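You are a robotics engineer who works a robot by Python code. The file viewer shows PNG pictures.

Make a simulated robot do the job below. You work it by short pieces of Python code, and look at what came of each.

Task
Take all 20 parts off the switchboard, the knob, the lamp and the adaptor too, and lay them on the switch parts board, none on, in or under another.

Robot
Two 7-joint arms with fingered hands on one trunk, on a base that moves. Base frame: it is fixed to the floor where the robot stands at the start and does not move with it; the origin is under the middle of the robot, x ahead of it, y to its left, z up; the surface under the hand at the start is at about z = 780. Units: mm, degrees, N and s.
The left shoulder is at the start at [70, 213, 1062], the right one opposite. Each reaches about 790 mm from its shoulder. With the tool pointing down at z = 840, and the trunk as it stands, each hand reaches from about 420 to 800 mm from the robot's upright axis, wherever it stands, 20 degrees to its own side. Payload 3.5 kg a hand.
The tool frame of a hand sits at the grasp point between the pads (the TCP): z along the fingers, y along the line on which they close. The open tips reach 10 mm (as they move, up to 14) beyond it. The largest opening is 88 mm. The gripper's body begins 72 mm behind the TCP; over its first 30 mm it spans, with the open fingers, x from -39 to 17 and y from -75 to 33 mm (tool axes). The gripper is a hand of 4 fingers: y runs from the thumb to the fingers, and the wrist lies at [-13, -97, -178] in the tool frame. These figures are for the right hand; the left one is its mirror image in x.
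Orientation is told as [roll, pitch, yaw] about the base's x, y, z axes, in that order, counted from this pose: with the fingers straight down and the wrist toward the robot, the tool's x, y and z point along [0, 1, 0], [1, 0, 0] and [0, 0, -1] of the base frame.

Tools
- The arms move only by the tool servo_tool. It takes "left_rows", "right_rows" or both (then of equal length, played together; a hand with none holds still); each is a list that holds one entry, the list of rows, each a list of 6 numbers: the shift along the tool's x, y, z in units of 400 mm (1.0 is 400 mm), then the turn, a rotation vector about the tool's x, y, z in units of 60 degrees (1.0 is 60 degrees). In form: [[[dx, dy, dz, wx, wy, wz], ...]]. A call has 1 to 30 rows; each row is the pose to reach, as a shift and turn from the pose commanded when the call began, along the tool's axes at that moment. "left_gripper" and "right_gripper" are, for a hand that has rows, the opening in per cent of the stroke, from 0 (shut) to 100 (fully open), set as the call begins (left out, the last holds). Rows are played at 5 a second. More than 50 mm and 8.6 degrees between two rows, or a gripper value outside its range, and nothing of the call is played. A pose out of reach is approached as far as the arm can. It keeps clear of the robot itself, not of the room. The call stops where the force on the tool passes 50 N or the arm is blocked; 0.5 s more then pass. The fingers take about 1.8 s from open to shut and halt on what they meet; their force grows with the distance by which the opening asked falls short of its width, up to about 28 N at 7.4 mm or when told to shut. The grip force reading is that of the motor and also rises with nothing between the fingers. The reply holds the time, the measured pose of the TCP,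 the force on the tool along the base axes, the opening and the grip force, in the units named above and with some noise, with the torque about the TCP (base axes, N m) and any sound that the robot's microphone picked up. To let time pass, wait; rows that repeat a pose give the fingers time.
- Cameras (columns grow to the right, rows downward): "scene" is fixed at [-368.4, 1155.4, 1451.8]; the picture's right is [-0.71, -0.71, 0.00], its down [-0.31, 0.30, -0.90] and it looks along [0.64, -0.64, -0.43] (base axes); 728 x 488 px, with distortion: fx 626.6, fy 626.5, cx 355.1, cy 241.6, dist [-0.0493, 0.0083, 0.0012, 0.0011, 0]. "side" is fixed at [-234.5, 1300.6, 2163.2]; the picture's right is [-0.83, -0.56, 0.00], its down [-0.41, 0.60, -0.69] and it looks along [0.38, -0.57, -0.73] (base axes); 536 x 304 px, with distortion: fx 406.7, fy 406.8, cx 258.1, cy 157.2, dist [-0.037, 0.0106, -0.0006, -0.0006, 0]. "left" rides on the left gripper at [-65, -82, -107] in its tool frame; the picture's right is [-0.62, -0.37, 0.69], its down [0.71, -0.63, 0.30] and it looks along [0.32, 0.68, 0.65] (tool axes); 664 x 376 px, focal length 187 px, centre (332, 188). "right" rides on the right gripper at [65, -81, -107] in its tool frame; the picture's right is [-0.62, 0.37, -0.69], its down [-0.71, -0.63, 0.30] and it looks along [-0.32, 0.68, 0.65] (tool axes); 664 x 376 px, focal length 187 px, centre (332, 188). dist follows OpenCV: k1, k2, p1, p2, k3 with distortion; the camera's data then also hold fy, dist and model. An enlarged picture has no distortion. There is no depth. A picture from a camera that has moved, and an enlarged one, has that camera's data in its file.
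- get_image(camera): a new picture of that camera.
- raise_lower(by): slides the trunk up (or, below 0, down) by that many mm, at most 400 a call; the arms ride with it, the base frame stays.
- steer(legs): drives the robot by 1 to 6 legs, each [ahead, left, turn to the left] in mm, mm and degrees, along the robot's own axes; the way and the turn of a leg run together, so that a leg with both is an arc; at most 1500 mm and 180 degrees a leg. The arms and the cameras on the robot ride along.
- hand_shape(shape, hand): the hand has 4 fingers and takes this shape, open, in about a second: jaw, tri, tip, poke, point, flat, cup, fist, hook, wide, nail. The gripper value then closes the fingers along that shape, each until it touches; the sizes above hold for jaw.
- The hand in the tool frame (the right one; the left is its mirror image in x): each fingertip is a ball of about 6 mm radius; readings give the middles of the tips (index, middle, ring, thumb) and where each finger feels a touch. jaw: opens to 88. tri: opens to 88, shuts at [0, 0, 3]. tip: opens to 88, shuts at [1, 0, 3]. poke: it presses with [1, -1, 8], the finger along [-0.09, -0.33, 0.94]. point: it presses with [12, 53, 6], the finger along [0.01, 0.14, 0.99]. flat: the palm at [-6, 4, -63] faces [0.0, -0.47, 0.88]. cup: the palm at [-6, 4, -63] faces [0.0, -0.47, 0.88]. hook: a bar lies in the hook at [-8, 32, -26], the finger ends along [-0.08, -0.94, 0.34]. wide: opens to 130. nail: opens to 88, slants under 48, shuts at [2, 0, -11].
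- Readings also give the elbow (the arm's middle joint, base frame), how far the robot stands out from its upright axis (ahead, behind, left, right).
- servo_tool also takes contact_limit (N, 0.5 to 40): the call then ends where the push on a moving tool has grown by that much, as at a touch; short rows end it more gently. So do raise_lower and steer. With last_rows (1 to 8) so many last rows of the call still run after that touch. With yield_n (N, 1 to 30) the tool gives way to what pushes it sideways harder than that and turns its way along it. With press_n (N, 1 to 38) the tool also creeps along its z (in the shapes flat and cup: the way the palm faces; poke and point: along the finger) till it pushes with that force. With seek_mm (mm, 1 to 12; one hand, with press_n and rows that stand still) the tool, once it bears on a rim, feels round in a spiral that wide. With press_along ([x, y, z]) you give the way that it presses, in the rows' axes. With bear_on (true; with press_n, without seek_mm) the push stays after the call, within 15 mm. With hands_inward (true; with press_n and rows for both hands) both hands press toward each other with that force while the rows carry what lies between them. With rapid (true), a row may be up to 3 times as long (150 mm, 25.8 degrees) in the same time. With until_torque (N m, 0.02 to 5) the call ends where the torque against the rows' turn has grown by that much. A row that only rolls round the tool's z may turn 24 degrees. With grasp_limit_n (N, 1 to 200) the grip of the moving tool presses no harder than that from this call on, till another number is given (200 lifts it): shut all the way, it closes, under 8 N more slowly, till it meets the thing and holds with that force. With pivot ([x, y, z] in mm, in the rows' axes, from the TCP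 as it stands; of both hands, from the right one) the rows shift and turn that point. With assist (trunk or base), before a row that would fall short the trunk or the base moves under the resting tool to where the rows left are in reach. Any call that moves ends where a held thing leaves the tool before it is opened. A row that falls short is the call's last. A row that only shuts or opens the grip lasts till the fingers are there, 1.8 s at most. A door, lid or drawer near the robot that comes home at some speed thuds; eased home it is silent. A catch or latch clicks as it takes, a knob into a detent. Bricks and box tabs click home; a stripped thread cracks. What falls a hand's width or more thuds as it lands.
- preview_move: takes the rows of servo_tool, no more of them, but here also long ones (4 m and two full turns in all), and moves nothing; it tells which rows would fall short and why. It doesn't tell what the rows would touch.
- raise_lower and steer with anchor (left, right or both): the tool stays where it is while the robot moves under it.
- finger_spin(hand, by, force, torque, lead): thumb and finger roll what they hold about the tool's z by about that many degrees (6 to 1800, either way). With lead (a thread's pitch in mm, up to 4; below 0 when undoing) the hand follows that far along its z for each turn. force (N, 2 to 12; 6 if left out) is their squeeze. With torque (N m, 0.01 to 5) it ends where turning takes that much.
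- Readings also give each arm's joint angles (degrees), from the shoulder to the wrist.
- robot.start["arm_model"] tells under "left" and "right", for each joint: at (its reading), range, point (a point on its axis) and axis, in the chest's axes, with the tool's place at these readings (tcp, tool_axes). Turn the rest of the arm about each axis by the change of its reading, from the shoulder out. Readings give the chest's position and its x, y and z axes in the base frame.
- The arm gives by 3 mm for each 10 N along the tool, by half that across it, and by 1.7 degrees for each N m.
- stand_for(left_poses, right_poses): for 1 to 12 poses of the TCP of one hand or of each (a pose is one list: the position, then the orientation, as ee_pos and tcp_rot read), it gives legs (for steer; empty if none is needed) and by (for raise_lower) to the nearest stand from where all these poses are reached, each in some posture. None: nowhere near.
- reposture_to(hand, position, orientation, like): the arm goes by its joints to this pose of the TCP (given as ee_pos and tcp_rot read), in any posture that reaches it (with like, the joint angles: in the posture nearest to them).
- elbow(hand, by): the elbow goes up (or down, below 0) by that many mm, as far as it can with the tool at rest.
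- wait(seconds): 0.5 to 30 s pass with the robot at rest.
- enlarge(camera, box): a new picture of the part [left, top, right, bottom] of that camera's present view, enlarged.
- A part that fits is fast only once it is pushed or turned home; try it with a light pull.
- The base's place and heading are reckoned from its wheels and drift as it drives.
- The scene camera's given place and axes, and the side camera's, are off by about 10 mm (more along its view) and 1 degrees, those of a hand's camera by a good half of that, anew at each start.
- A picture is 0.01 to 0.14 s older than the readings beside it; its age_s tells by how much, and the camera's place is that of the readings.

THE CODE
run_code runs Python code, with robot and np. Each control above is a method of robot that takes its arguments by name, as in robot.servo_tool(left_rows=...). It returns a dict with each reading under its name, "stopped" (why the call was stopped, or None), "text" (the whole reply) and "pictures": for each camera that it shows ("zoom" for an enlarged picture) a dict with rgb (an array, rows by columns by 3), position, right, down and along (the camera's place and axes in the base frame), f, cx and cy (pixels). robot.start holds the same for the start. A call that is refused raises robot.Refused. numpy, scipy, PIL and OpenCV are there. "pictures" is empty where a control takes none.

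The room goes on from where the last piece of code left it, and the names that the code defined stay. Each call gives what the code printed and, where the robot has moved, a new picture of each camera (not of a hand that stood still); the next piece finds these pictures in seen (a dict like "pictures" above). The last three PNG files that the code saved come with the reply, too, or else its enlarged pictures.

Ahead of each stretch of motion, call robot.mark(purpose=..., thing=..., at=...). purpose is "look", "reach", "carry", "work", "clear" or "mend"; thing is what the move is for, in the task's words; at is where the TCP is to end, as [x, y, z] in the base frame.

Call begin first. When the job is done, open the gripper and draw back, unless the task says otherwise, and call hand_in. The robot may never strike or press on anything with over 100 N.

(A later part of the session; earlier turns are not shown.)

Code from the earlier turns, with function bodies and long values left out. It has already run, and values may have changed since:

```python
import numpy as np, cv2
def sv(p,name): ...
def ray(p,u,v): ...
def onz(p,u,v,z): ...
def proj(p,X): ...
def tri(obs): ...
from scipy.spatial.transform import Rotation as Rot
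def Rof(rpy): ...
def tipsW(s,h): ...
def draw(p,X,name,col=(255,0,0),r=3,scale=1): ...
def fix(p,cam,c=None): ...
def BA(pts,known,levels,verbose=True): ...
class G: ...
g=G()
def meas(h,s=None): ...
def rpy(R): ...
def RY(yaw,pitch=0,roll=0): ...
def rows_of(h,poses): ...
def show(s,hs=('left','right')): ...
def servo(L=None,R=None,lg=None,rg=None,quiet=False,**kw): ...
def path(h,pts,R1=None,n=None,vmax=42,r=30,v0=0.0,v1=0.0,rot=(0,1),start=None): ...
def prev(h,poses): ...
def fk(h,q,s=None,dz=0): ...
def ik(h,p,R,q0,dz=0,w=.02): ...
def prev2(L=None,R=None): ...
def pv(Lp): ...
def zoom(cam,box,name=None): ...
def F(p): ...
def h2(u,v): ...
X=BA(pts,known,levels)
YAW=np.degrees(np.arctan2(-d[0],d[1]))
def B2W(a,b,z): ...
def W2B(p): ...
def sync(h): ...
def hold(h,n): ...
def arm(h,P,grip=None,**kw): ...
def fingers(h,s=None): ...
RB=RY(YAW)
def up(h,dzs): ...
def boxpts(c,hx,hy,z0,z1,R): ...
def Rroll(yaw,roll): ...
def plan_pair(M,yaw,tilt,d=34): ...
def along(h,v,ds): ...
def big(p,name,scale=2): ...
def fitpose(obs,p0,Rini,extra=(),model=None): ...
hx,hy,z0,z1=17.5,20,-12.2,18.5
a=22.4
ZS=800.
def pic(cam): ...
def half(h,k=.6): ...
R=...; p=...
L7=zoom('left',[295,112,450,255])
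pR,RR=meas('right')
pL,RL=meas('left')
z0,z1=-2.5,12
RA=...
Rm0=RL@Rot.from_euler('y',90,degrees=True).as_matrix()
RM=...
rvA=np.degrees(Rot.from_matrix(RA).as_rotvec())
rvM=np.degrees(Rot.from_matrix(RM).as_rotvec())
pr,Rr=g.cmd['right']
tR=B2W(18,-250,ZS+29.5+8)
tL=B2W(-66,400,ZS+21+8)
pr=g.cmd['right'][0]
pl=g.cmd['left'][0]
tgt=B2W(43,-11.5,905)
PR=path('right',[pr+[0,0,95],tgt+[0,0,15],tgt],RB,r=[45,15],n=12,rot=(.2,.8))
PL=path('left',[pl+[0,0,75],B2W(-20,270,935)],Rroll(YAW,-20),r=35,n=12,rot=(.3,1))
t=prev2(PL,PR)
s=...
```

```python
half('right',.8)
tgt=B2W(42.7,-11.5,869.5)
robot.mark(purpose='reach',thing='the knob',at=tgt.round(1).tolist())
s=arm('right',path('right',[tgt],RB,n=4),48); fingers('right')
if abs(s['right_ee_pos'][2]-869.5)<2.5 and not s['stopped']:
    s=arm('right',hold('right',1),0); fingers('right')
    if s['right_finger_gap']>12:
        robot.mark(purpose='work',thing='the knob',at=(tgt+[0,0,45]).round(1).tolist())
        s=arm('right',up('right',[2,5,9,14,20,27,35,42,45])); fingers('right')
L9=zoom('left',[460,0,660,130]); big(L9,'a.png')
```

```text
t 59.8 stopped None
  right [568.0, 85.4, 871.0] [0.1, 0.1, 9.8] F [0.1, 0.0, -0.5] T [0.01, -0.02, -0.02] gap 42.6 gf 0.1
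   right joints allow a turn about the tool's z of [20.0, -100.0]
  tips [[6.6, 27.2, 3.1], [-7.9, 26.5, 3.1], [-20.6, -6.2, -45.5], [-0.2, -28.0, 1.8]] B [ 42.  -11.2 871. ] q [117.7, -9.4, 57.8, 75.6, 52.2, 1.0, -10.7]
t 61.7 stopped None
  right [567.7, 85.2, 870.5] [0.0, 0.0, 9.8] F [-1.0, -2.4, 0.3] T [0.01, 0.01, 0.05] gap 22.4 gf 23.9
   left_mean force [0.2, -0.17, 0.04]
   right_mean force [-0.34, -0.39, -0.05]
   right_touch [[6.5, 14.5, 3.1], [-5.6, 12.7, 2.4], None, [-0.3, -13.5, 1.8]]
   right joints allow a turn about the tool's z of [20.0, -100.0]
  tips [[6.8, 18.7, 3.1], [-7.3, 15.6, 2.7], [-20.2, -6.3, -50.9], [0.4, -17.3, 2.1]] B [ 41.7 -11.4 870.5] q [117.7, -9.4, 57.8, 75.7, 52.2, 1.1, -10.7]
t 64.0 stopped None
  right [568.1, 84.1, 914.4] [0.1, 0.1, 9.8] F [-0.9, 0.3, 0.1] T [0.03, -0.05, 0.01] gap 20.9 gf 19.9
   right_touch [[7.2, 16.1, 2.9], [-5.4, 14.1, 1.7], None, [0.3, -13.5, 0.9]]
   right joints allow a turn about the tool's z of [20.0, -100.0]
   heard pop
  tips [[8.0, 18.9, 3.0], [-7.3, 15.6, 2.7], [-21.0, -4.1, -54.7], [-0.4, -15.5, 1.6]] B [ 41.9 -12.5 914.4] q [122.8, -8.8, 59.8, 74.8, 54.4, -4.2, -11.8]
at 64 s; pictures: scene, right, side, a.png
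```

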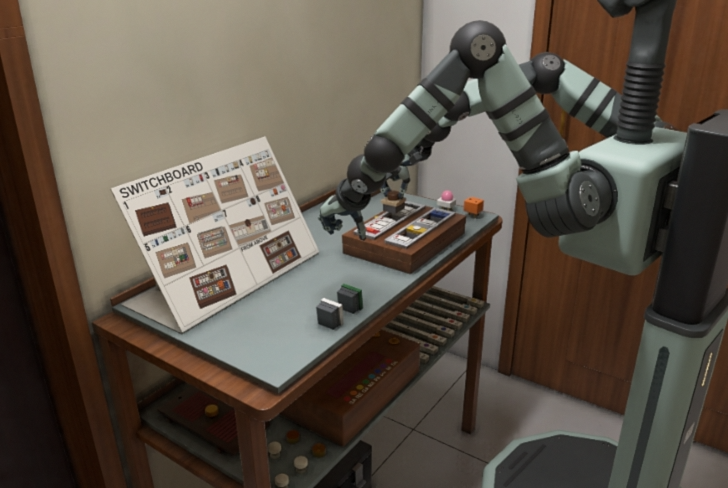

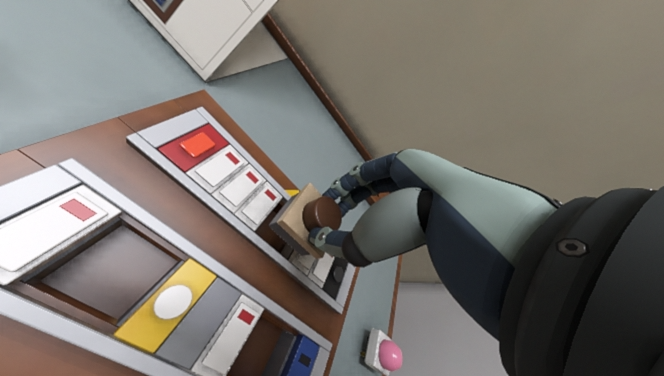

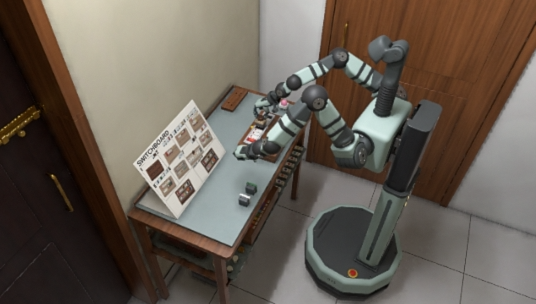

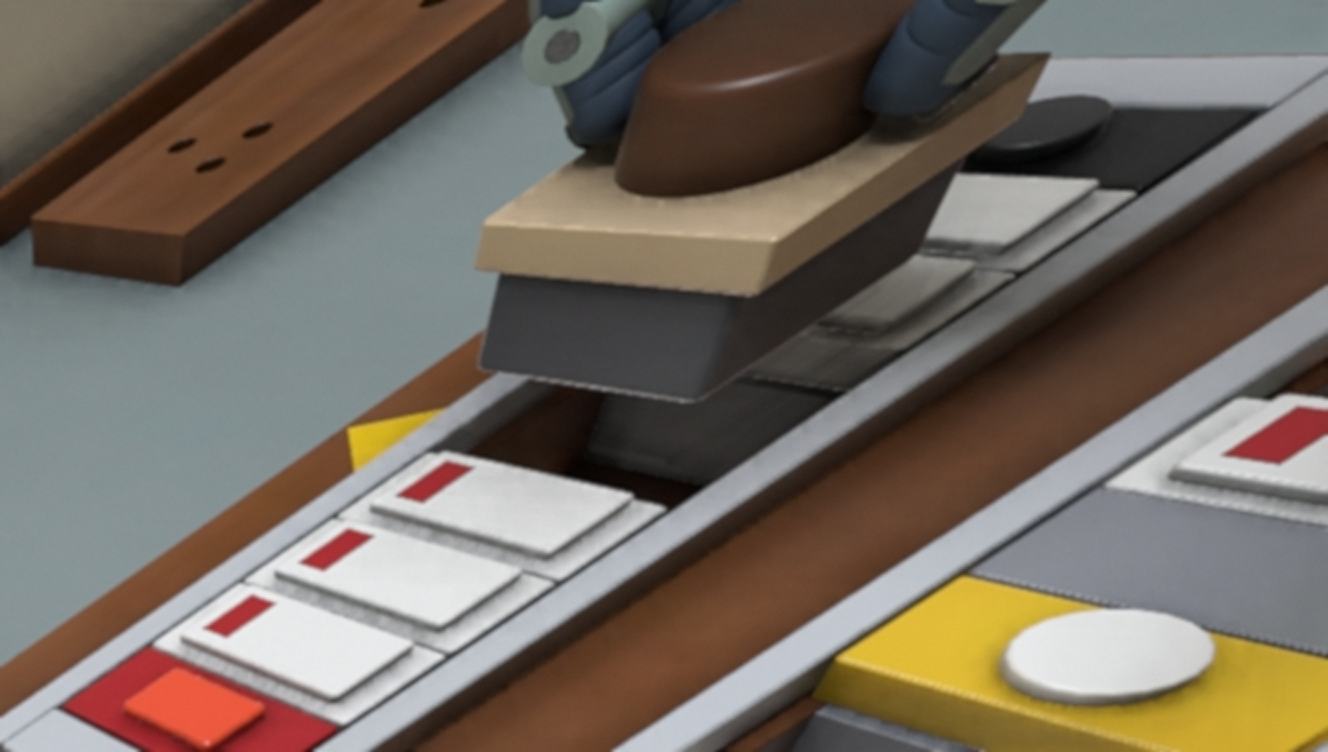

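```python
M=np.array([540,105,932.]); Rp,Lp=plan_pair(M,YAW,35,d=28)
Lpre=Lp[0]-Lp[1][:,2]*48
PL=path('left',[Lp[0]-Lp[1][:,2]*90,Lpre],Lp[1],r=42,n=9,rot=(0,.95))
PR=path('right',[Rp[0]],Rp[1],n=8)
t=prev2(PL+[Lp,Lp],PR+[PR[-1]]*2+[(Rp[0]-Rp[1][:,2]*30,Rp[1])]); print(t.split('\n')[0])
if t.startswith('every'):
    robot.mark(purpose='reach',thing='the regulator module under the knob',at=Lp[0].round(1).tolist())
    s=servo(L=PL,R=PR); fingers('left'); fingers('right'); print(g.cmd['left'][0],g.cmd['right'][0])
    pR,RR=meas('right'); c0=pR+RR@np.array([0,0,0])
    L10=zoom('left',[290,140,480,290]); draw(F(L10),boxpts(c0,22.5,22.5,13,22,RR)+boxpts(c0,19.5,19.5,22,42,RR),'a.png',scale=2,r=3)
    pL,RL=meas('left'); print('module centre in left tool frame',RL.T@(c0+RR[:,2]*27.5-pL))
```

```text
every row is in reach
t 66.2 stopped None
  left [533.2, 141.8, 959.1] [-54.9, -0.1, 9.7] F [-0.4, 0.3, -0.6] T [-0.04, 0.01, 0.0] gap 60.8 gf 0.1
  right [541.2, 86.9, 954.6] [35.2, 0.0, 9.5] F [0.4, 0.1, -0.5] T [-0.03, 0.03, 0.03] gap 21.6 gf 19.6
   right_touch [[7.1, 16.1, 2.5], [-6.3, 12.5, 2.7], None, [0.4, -13.9, 0.2]]
   left joints allow a turn about the tool's z of [120.0, -240.0]
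   right joints allow a turn about the tool's z of [70.0, -130.0]
  tips [[-6.9, 36.7, 4.0], [8.2, 35.7, 4.1], [21.1, -5.1, -47.1], [0.1, -36.9, 3.5]] B [ 17.2  50.2 959.1] q [144.7, 10.6, -17.2, 117.8, -52.0, 14.0, 15.7]
  tips [[8.0, 18.9, 3.0], [-7.3, 15.6, 2.7], [-21.0, -4.1, -54.7], [-0.4, -15.5, 1.6]] B [ 15.9  -5.3 954.6] q [115.9, 18.6, 71.1, 96.5, 35.6, 5.2, -4.0]
[533.41267031 143.76356914 959.53166894] [542.69062378  89.16684973 954.93625724]
module centre in left tool frame [-0.71186332 -1.35617787 47.91533553]
at 66 s; pictures: scene, right, left, side, a.png
```

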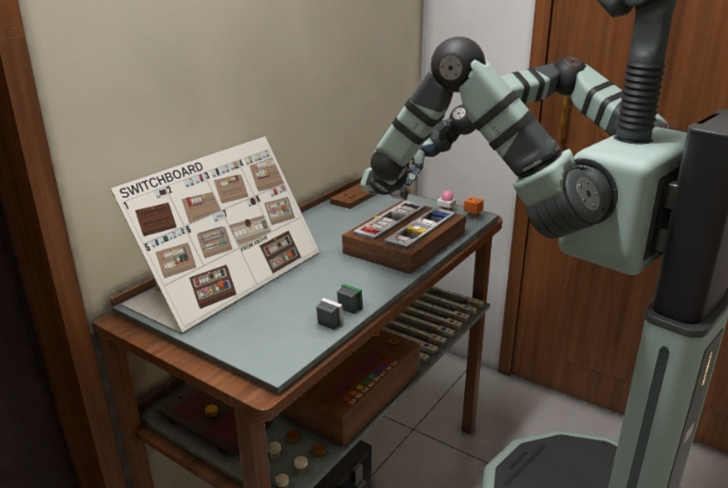

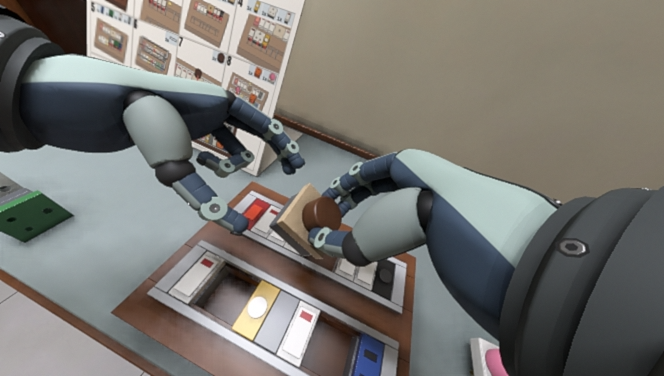

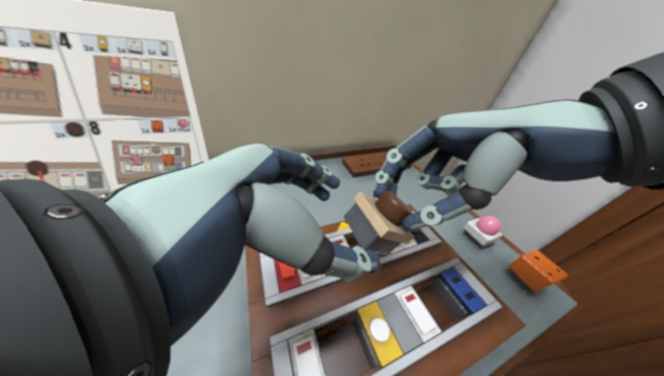

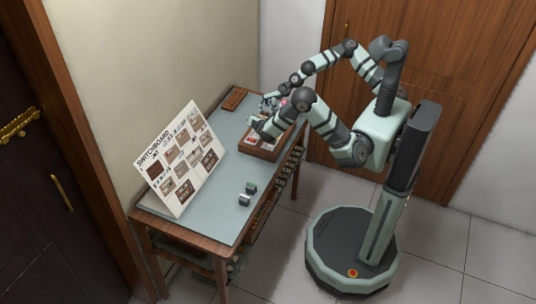

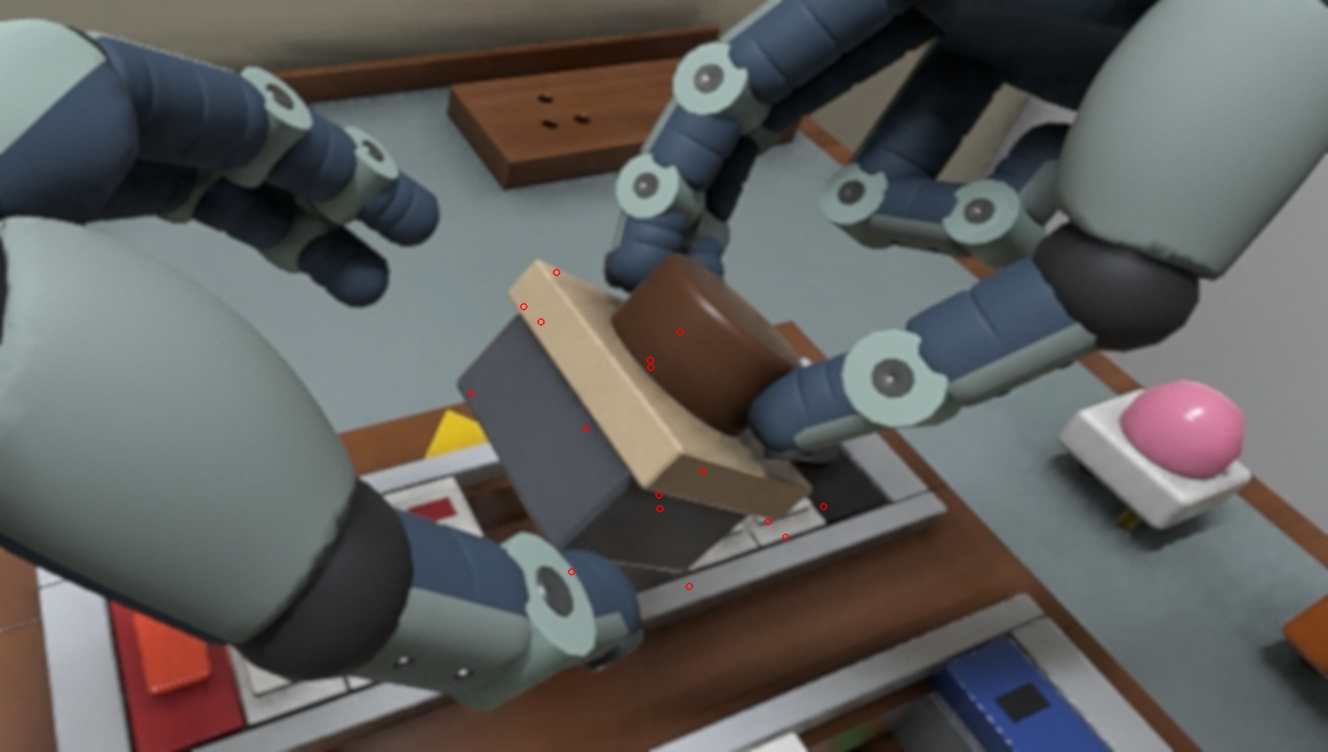

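```python
Rm0=RL@Rot.from_euler('y',90,degrees=True).as_matrix()
obs=[(L10,(a,a,-14.5),(538,258)),(L10,(a,-a,-14.5),(685,452)),(L10,(-a,-a,-14.5),(812,487)),(L10,(a,a,-5.5),(508,293)),(L10,(a,-a,-5.5),(644,490)),(L10,(-a,-a,-5.5),(776,518)),(L10,(19,19,14),(456,384)),(L10,(-19,-19,14),(681,573))]
t,Rr_,_=fitpose(obs,pL,Rm0); o=RL.T@Rm0@t; print('in left tool frame',o)
if np.degrees(Rot.from_matrix(Rr_).magnitude())<6 and np.abs(o[:2]).max()<5:
    p,R=g.cmd['left']; tgt=p+R@(o+[0,.2,0])
    robot.mark(purpose='reach',thing='the regulator module under the knob',at=tgt.round(1).tolist())
    s=arm('left',path('left',[tgt],n=4))
    s=arm('left',hold('left',1),0); fingers('left')
    if not s['stopped'] and s['left_finger_gap']>28 and sum(t is not None for t in s['left_touch'])>=3:
        p,R=g.cmd['right']
        robot.mark(purpose='work',thing='the knob',at=(p-R[:,2]*25).round(1).tolist())
        s=arm('right',along('right',[0,0,-1],[2,5,8,11,14,17,20,23,25])); fingers('right'); show(s,['left']); fingers('left')
    L11=zoom('left',[295,112,450,255]); big(L11,'a.png')
```

```text
fit [-43.2  -0.   -1.8   1.3  -0.6   0.2] rms 0.8
in left tool frame [-1.78333804e+00 -1.52351941e-02  4.32186804e+01]
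t 67.3 stopped None
  left [541.0, 107.2, 935.3] [-55.0, -0.1, 9.8] F [-0.1, -0.4, -0.4] T [0.02, -0.02, -0.02] gap 60.8 gf 0.0
   right_touch [[6.4, 14.7, 3.5], [-7.1, 12.1, 3.2], None, [1.2, -12.3, 0.4]]
   left joints allow a turn about the tool's z of [120.0, -240.0]
t 69.2 stopped None
  left [540.9, 107.5, 935.7] [-55.0, -0.1, 9.8] F [-0.2, 0.1, 0.7] T [-0.01, -0.02, 0.01] gap 30.0 gf 28.3
   left_mean force [0.44, -0.13, 0.22]
   left_touch [[-7.3, 20.7, 3.7], [7.6, 17.9, 2.6], None, [-0.4, -21.5, 3.1]]
   right_mean force [-0.33, -0.02, -0.73]
   right_touch [[7.8, 15.6, 1.7], [-5.8, 12.7, 2.2], None, [-0.4, -13.1, 0.8]]
   left joints allow a turn about the tool's z of [120.0, -240.0]
  tips [[-7.2, 24.0, 3.3], [7.0, 21.1, 2.8], [21.3, -6.1, -51.2], [-0.3, -24.9, 3.6]] B [ 19.   15.1 935.7] q [140.4, 7.1, -11.7, 117.3, -49.2, 20.5, 17.6]
t 71.3 stopped None
  right [544.3, 73.4, 975.5] [35.2, 0.0, 9.4] F [-0.1, 0.6, -1.8] T [0.05, 0.03, 0.0] gap 21.8 gf 19.4
   left_touch [[-7.4, 21.5, 3.4], [6.8, 18.1, 3.4], None, [0.4, -21.1, 2.8]]
   right_touch [[5.8, 16.5, 3.2], [-4.2, 13.7, 3.8], None, [0.0, -13.5, 1.4]]
   right joints allow a turn about the tool's z of [70.0, -130.0]
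   heard pop
  tips [[7.0, 19.1, 3.2], [-6.7, 16.2, 3.3], [-21.0, -4.1, -54.7], [-1.5, -16.3, 1.5]] B [ 16.6 -19.1 975.5] q [118.3, 20.8, 71.5, 96.7, 36.6, 2.2, -4.2]
t 71.3 stopped None
  left [540.8, 107.4, 935.6] [-55.0, -0.1, 9.8] F [0.8, 0.0, 0.5] T [0.02, 0.0, -0.01] gap 28.5 gf 27.9
   left_touch [[-7.4, 21.5, 3.4], [6.8, 18.1, 3.4], None, [0.4, -21.1, 2.8]]
   right_touch [[5.8, 16.5, 3.2], [-4.2, 13.7, 3.8], None, [0.0, -13.5, 1.4]]
   right joints allow a turn about the tool's z of [70.0, -130.0]
   heard pop
  tips [[-7.2, 24.0, 3.3], [7.0, 21.1, 2.8], [21.0, -3.8, -54.6], [-0.3, -24.9, 3.6]] B [ 18.9  15.  935.6] q [140.4, 7.1, -11.7, 117.2, -49.2, 20.5, 17.6]
at 71 s; pictures: scene, right, left, side, a.png
```

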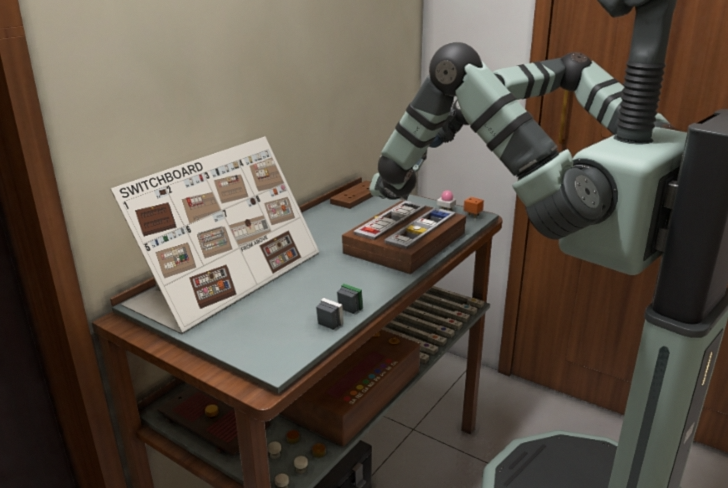

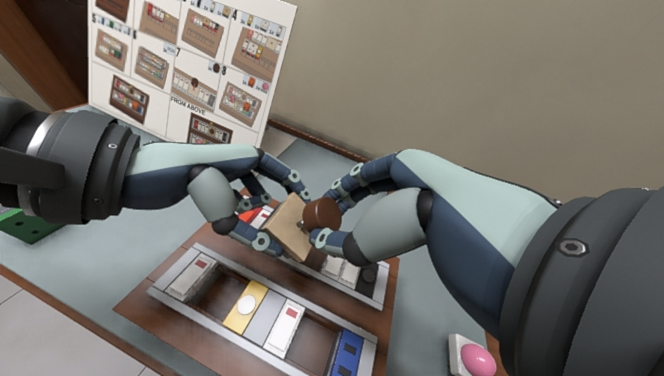

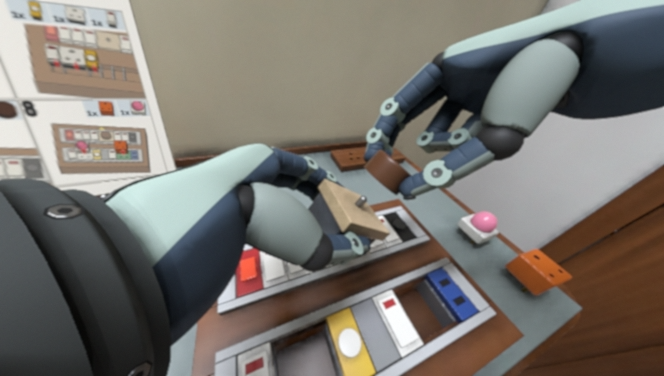

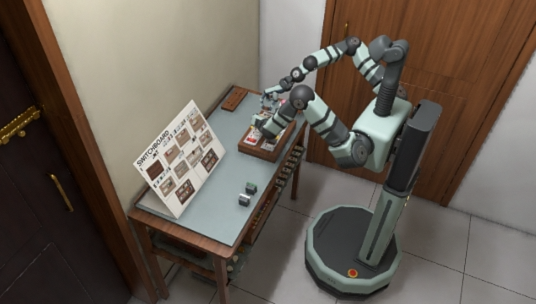

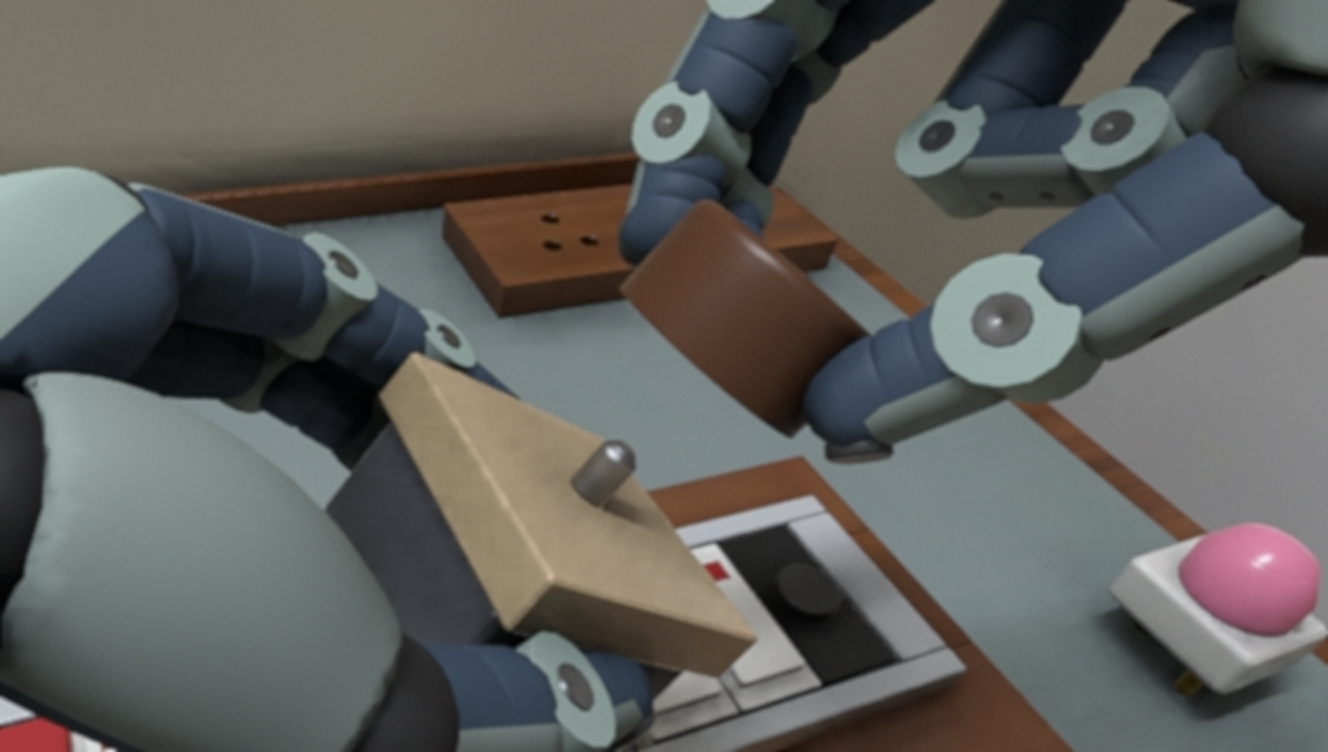

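```python
pr,Rr=g.cmd['right']; pl,Rl=g.cmd['left']
tR=B2W(110,-250,ZS+12.5+8); tL=B2W(-66,262,ZS+21+8)
PR=path('right',[pr-Rr[:,2]*8+[0,-30,-8],B2W(105,-245,915),tR],RB,r=[15,70],n=15,rot=(.08,.85))
PL=path('left',[B2W(-10,120,935),B2W(-62,255,915),tL],Rroll(YAW,-10),r=[40,55],n=15,rot=(.08,.85))
t=prev2(PL,PR); print(t.split('\n')[0])
if t.startswith('every'):
    robot.mark(purpose='carry',thing='the knob and the regulator module',at=(tR-[0,0,8]).round(1).tolist())
    s=servo(L=PL,R=PR); fingers('left'); fingers('right')
    s=arm('right',up('right',[-3,-6,-8,-10,-12,-14]),contact_limit=2)
    robot.mark(purpose='carry',thing='the regulator module',at=(tL-[0,0,8]).round(1).tolist())
    s=arm('left',up('left',[-3,-6,-8,-10,-12,-14]),contact_limit=2)
    zoom('right',[250,140,400,290],'a.png');zoom('left',[260,130,440,290],'b.png')
```

```text
every row is in reach
t 74.6 stopped None
  left [416.2, 335.7, 829.9] [-9.7, 0.1, 9.6] F [-0.5, 0.4, 0.2] T [-0.01, 0.02, -0.01] gap 28.5 gf 28.0
  right [675.5, -139.6, 821.4] [-0.2, -0.1, 9.6] F [-0.4, 0.4, -0.3] T [-0.01, 0.03, 0.0] gap 21.7 gf 19.6
   left_touch [[-7.6, 21.0, 2.6], [6.9, 18.2, 3.0], None, [-0.4, -20.8, 3.5]]
   right_touch [[7.4, 16.0, 1.9], [-5.4, 12.6, 3.7], None, [1.2, -13.2, 0.6]]
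   left joints allow a turn about the tool's z of [200.0, -40.0]
   right joints allow a turn about the tool's z of [50.0, -60.0]
  tips [[-7.2, 24.0, 3.3], [7.0, 21.1, 2.8], [21.0, -3.8, -54.6], [-0.3, -24.9, 3.6]] B [-65.7 260.9 829.9] q [140.6, 10.2, -41.0, 132.4, -42.7, 19.8, -24.5]
  tips [[7.0, 19.1, 3.2], [-6.7, 16.2, 3.3], [-21.0, -4.1, -54.7], [-0.4, -15.8, 1.9]] B [ 110.3 -251.1  821.4] q [108.8, 16.7, 46.5, 67.9, 34.1, -2.7, -39.5]
t 76.5 stopped stopped in row 6 (right hand): the force on the tool changed by as much as was asked; the commanded pose now lies on the row's line, as far along as the tool got
  right [674.0, -141.0, 810.5] [-0.3, -0.1, 9.6] F [-0.6, -0.9, 0.1] T [-0.02, -0.01, -0.02] gap 21.9 gf 22.5
   left_touch [[-6.6, 20.6, 2.9], [6.7, 18.5, 2.7], None, [1.1, -21.7, 3.1]]
   right_touch [[7.3, 15.6, 2.0], [-6.2, 13.1, 3.8], None, [0.3, -13.4, 1.3]]
   right joints allow a turn about the tool's z of [50.0, -60.0]
   stopped in row 6 (right hand) the force on the tool changed by as much as was asked; the commanded pose now lies on the row's line, as far along as the tool got
t 77.8 stopped stopped in row 4 (left hand): the force on the tool changed by as much as was asked; the commanded pose now lies on the row's line, as far along as the tool got
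  left [415.7, 336.2, 824.9] [-9.7, 0.0, 9.6] F [-0.4, -0.2, 0.3] T [0.0, -0.05, 0.02] gap 28.3 gf 28.2
   left_touch [[-7.1, 20.8, 3.6], [6.8, 17.3, 3.2], None, [1.0, -21.0, 2.2]]
   right_touch [[7.0, 16.4, 1.7], [-4.6, 13.2, 2.9], None, [1.4, -13.0, 0.6]]
   left joints allow a turn about the tool's z of [200.0, -40.0]
   stopped in row 4 (left hand) the force on the tool changed by as much as was asked; the commanded pose now lies on the row's line, as far along as the tool got
at 78 s; pictures: scene, right, left, side, a.png, b.png
```

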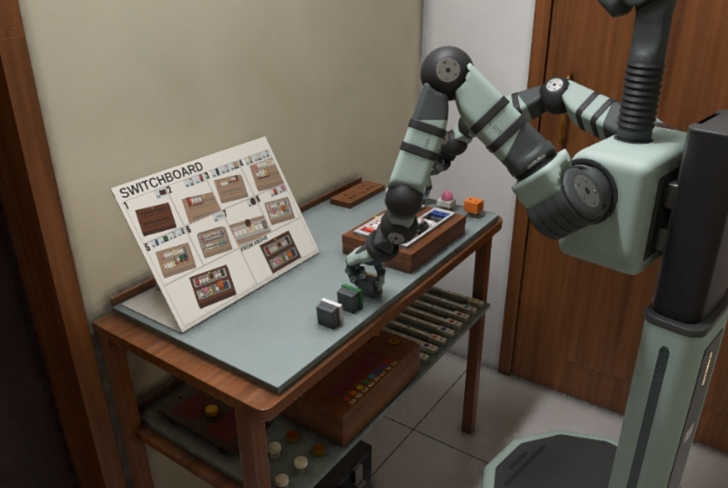

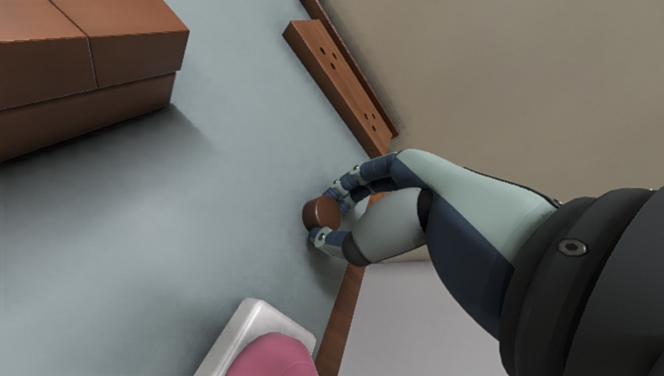

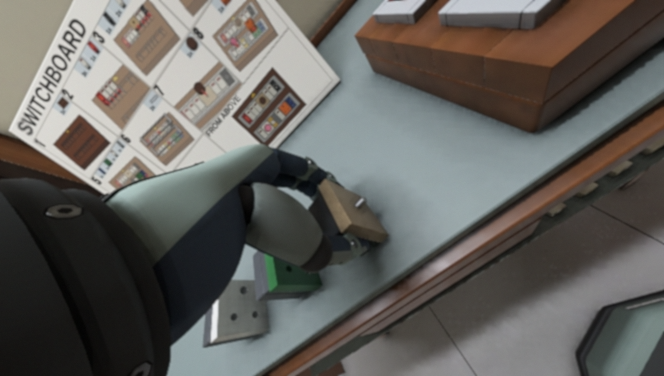

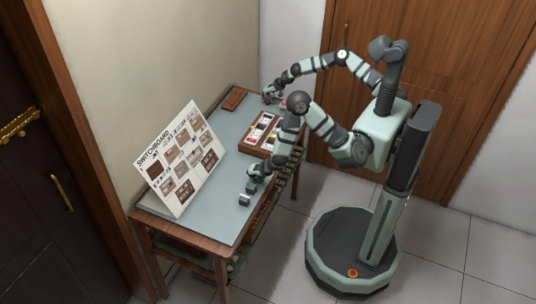

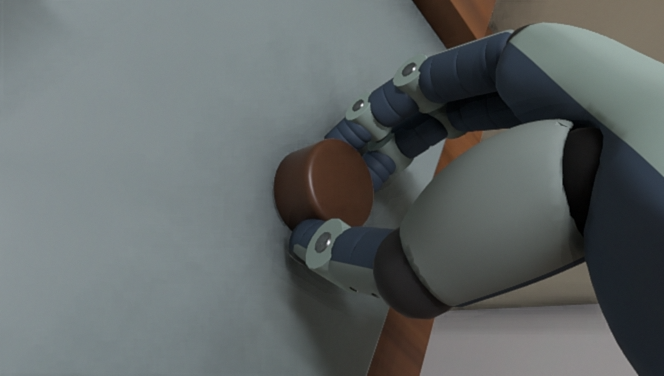

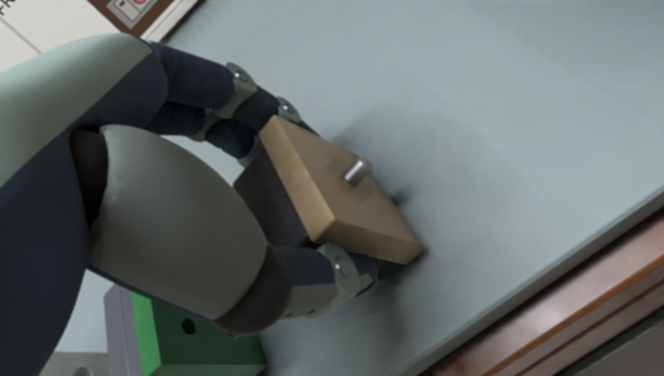

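```python
robot.mark(purpose='clear',thing='the knob and the regulator module',at=(g.cmd['right'][0]+[0,0,90]).round(1).tolist())
s=servo(L=hold('left',1),R=hold('right',1),lg=70,rg=48)
pr=g.cmd['right'][0]; pl=g.cmd['left'][0]
tgt=B2W(43,0,880)
PR=path('right',[pr+[0,0,60],B2W(80,-235,915)],RB,r=30,n=8)
PL=path('left',[pl+[0,0,85],tgt+[0,0,28],tgt],RB,r=[40,28],n=13,rot=(.15,.7))
t=prev2(PL+[(B2W(43,0,857),RB)],PR+[PR[-1]]*6); print(t.split('\n')[0])
if t.startswith('every'):
    robot.mark(purpose='reach',thing='the far frame',at=B2W(43,0,857).round(1).tolist())
    s=servo(L=PL,R=PR,lg=81); fingers('left'); fingers('right')
    L12=zoom('left',[270,100,560,330]); draw(F(L12),list(X.values())+list(tipsW(g.s,'left')),'a.png',scale=2,r=3)
```

```text
t 79.5 stopped None
  left [415.6, 336.2, 824.8] [-9.7, 0.1, 9.6] F [0.7, -0.1, 0.8] T [-0.05, 0.03, -0.01] gap 60.9 gf 0.1
  right [674.2, -141.1, 810.6] [-0.2, -0.1, 9.6] F [0.2, 0.7, 0.6] T [-0.02, -0.03, 0.0] gap 42.4 gf 0.0
   left_mean force [0.02, -0.06, -0.02]
   right_mean force [0.1, -0.11, 0.04]
   left joints allow a turn about the tool's z of [200.0, -40.0]
   right joints allow a turn about the tool's z of [50.0, -60.0]
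every row is in reach
t 83.1 stopped None
  left [565.1, 95.8, 878.1] [-0.3, -0.1, 9.5] F [-0.1, 0.2, -0.9] T [-0.03, 0.04, -0.01] gap 68.6 gf 0.0
  right [643.7, -128.6, 915.3] [0.3, 0.1, 9.6] F [0.3, -0.2, -0.1] T [-0.03, 0.02, 0.02] gap 42.4 gf 0.0
   left joints allow a turn about the tool's z of [130.0, -20.0]
   right joints allow a turn about the tool's z of [60.0, -80.0]
  tips [[-7.8, 41.6, 3.0], [7.3, 40.8, 3.4], [21.4, -6.1, -46.8], [0.3, -42.0, 2.2]] B [ 4.090e+01 -5.000e-01  8.781e+02] q [141.4, -10.4, 17.7, 102.6, 19.9, -3.4, 21.5]
  tips [[8.5, 27.2, 3.3], [-7.5, 26.7, 2.2], [-21.0, -7.3, -47.5], [0.1, -27.7, 3.4]] B [  80.8 -234.9  915.3] q [122.6, 19.0, 48.9, 78.5, 42.2, -6.7, -34.6]
at 83 s; pictures: scene, right, left, side, a.png
```

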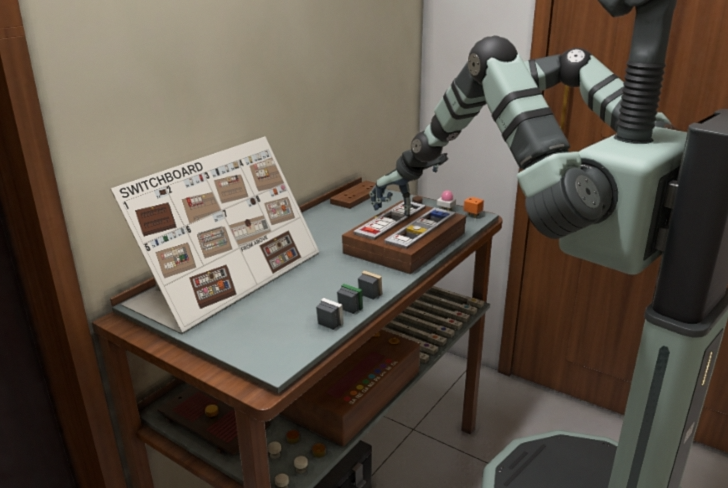

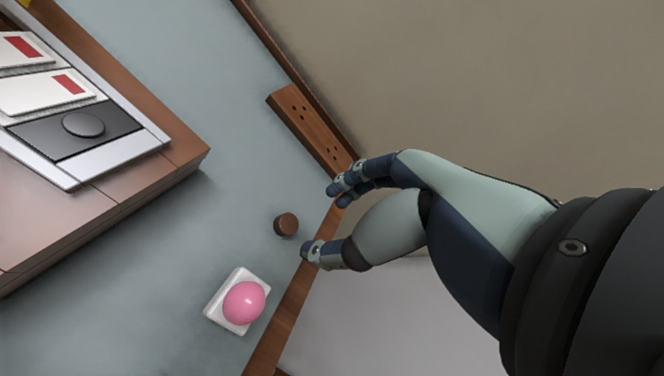

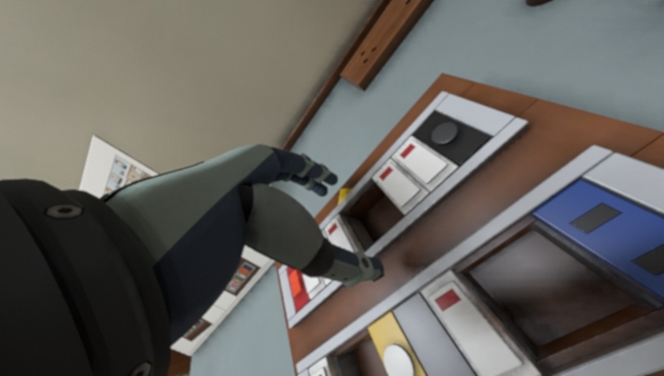

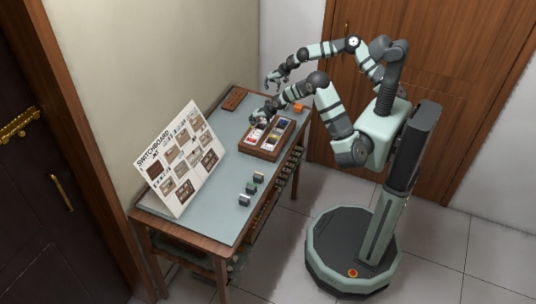

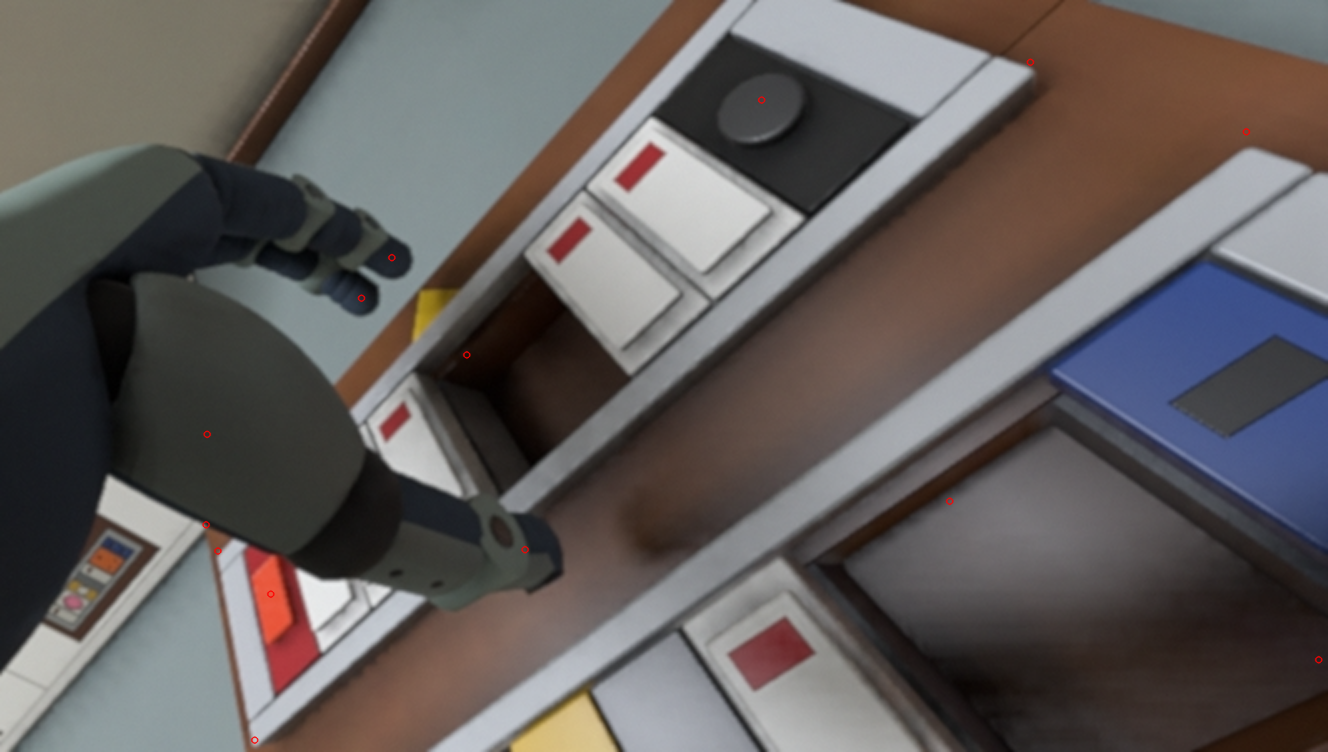

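```python
p,R=g.cmd['left']
tgt=p+[0,0,-24]
s=arm('left',up('left',[-5,-10,-15,-18,-20,-22,-24,-26]),contact_limit=2); fingers('left')
print(p)
```

```text
t 85.2 stopped stopped in row 8 (left hand): the force on the tool changed by as much as was asked; the commanded pose now lies on the row's line, as far along as the tool got
  left [566.5, 96.9, 858.1] [-0.3, -0.1, 9.5] F [-0.9, 0.9, 0.0] T [0.02, -0.02, -0.01] gap 68.6 gf 0.0
   left_touch [None, [10.8, 43.1, 9.8], None, None]
   left joints allow a turn about the tool's z of [130.0, -20.0]
   stopped in row 8 (left hand) the force on the tool changed by as much as was asked; the commanded pose now lies on the row's line, as far along as the tool got
  tips [[-7.8, 41.6, 3.0], [7.3, 40.8, 3.4], [21.4, -6.1, -46.8], [0.3, -42.0, 2.2]] B [4.250e+01 3.000e-01 8.581e+02] q [138.4, -10.9, 17.1, 102.3, 19.9, -0.7, 22.0]
[567.07639906  96.65304079 880.        ]
at 85 s; pictures: scene, left, side
```

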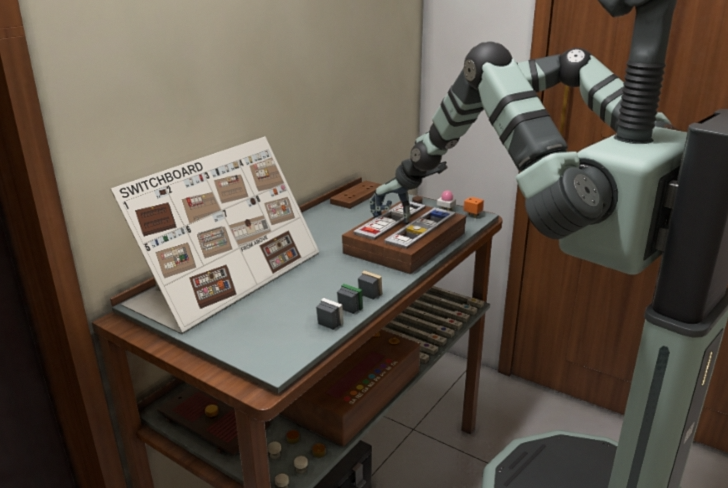

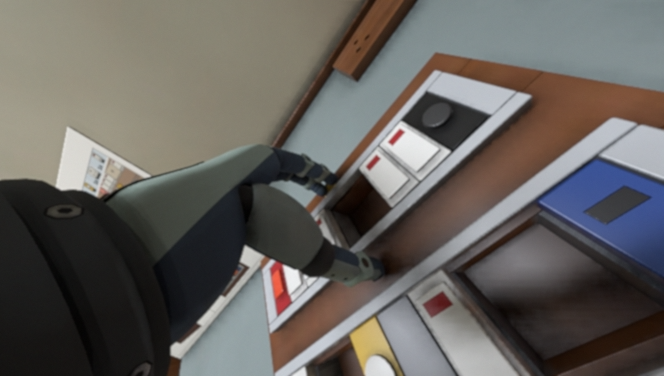

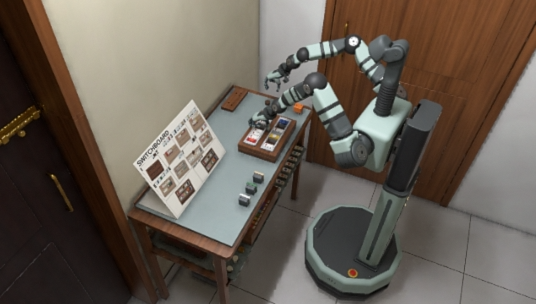

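```python
s=arm('left',hold('left',1),0); fingers('left')
if s['left_finger_gap']>44 and not s['stopped']:
    robot.mark(purpose='work',thing='the far frame',at=(g.cmd['left'][0]+[0,0,30]).round(1).tolist())
    s=arm('left',up('left',[2,4.5,7.5,11,15,20,26,30])); fingers('left')
zoom('scene',[338,185,468,277],'a.png')
```

```text
t 86.3 stopped None
  left [566.0, 96.9, 858.2] [-0.3, -0.1, 9.5] F [-0.1, 0.0, 0.8] T [-0.01, -0.01, 0.0] gap 54.1 gf 28.0
   left_mean force [-0.3, 0.26, 0.4]
   left_touch [[-5.9, 31.1, 3.3], [7.3, 31.1, 4.1], None, [-0.2, -29.4, 1.8]]
   right_mean force [-0.02, -0.2, -0.02]
   left joints allow a turn about the tool's z of [130.0, -20.0]
  tips [[-7.7, 34.4, 4.1], [6.9, 34.5, 3.2], [20.9, -5.3, -47.9], [-0.1, -33.2, 2.2]] B [4.200e+01 4.000e-01 8.582e+02] q [138.4, -10.9, 17.1, 102.4, 19.9, -0.7, 22.0]
t 88.2 stopped None
  left [566.7, 97.6, 888.7] [-0.3, -0.1, 9.5] F [0.1, -0.7, -0.8] T [0.02, -0.03, 0.03] gap 45.8 gf 27.8
   left_touch [[-8.7, 31.4, 2.9], [7.7, 30.9, 2.8], None, [0.7, -29.6, 3.7]]
   left joints allow a turn about the tool's z of [130.0, -20.0]
   heard pop
  tips [[-8.7, 33.9, 3.6], [8.2, 33.6, 2.0], [21.0, -4.8, -54.7], [-0.2, -32.0, 3.2]] B [ 42.8   1.  888.7] q [142.7, -10.0, 17.8, 102.5, 19.8, -4.7, 21.0]
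at 88 s; pictures: scene, left, side, a.png
```

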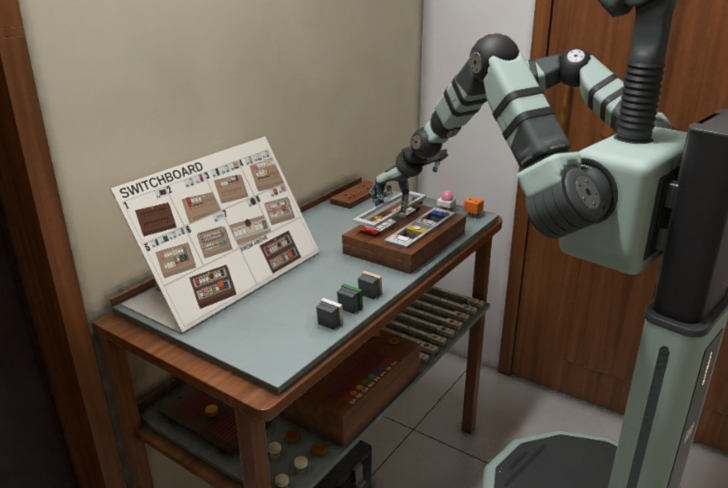

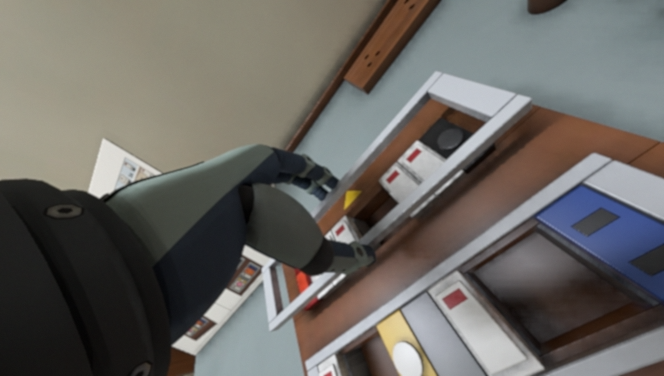

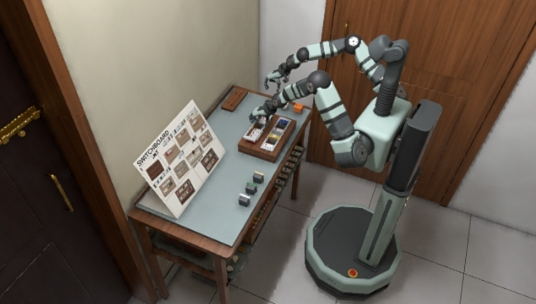

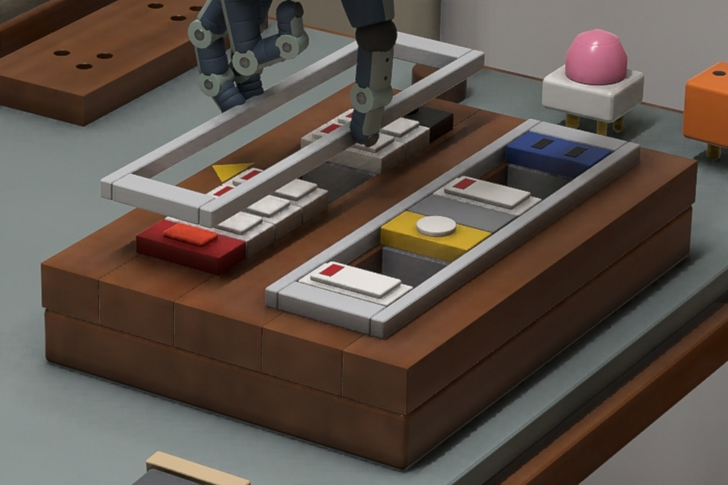

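```python
def setdown(h,thing,at,steps=(-3,-6,-8,-10,-12,-14)):
    s=arm(h,up(h,steps),contact_limit=2,quiet=True)
    print('  set down',thing,'touch' if s['stopped'] else 'NO TOUCH',s['stopped'] and s['stopped'][:18],W2B(s[h+'_ee_pos']).round(1).tolist(),'F',s[h+'_force'],s.get('heard'))
    return s
tL=B2W(84,450,ZS+10+7)
PL=path('left',[B2W(55,100,897),B2W(80,440,885),tL],RB,r=[50,75],n=16)
t=prev2(PL); print(t.split('\n')[0])
if t.startswith('every'):
    robot.mark(purpose='carry',thing='the far frame',at=(tL-[0,0,7]).round(1).tolist())
    s=arm('left',PL); fingers('left')
    s=setdown('left','frame',tL)
    zoom('left',[200,60,480,330],'a.png')
```

```text
every row is in reach
t 91.9 stopped None
  left [530.5, 549.0, 817.6] [0.1, -0.1, 9.8] F [-0.4, -0.3, -0.8] T [0.02, 0.0, 0.0] gap 45.4 gf 28.1
   left_touch [[-8.3, 31.0, 3.0], [8.4, 30.0, 3.4], None, [0.5, -28.4, 2.6]]
   left joints allow a turn about the tool's z of [60.0, -120.0]
  tips [[-8.7, 33.9, 3.6], [8.2, 33.6, 2.0], [21.0, -4.8, -54.7], [0.8, -32.2, 2.2]] B [ 82.7 452.1 817.6] q [133.5, 42.5, -21.0, 78.3, -12.3, -12.3, -32.7]
  set down frame touch stopped in row 6 ( [85.1, 451.8, 808.8] F [0.0, 0.6, 1.2] None
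at 94 s; pictures: scene, left, side, a.png
```

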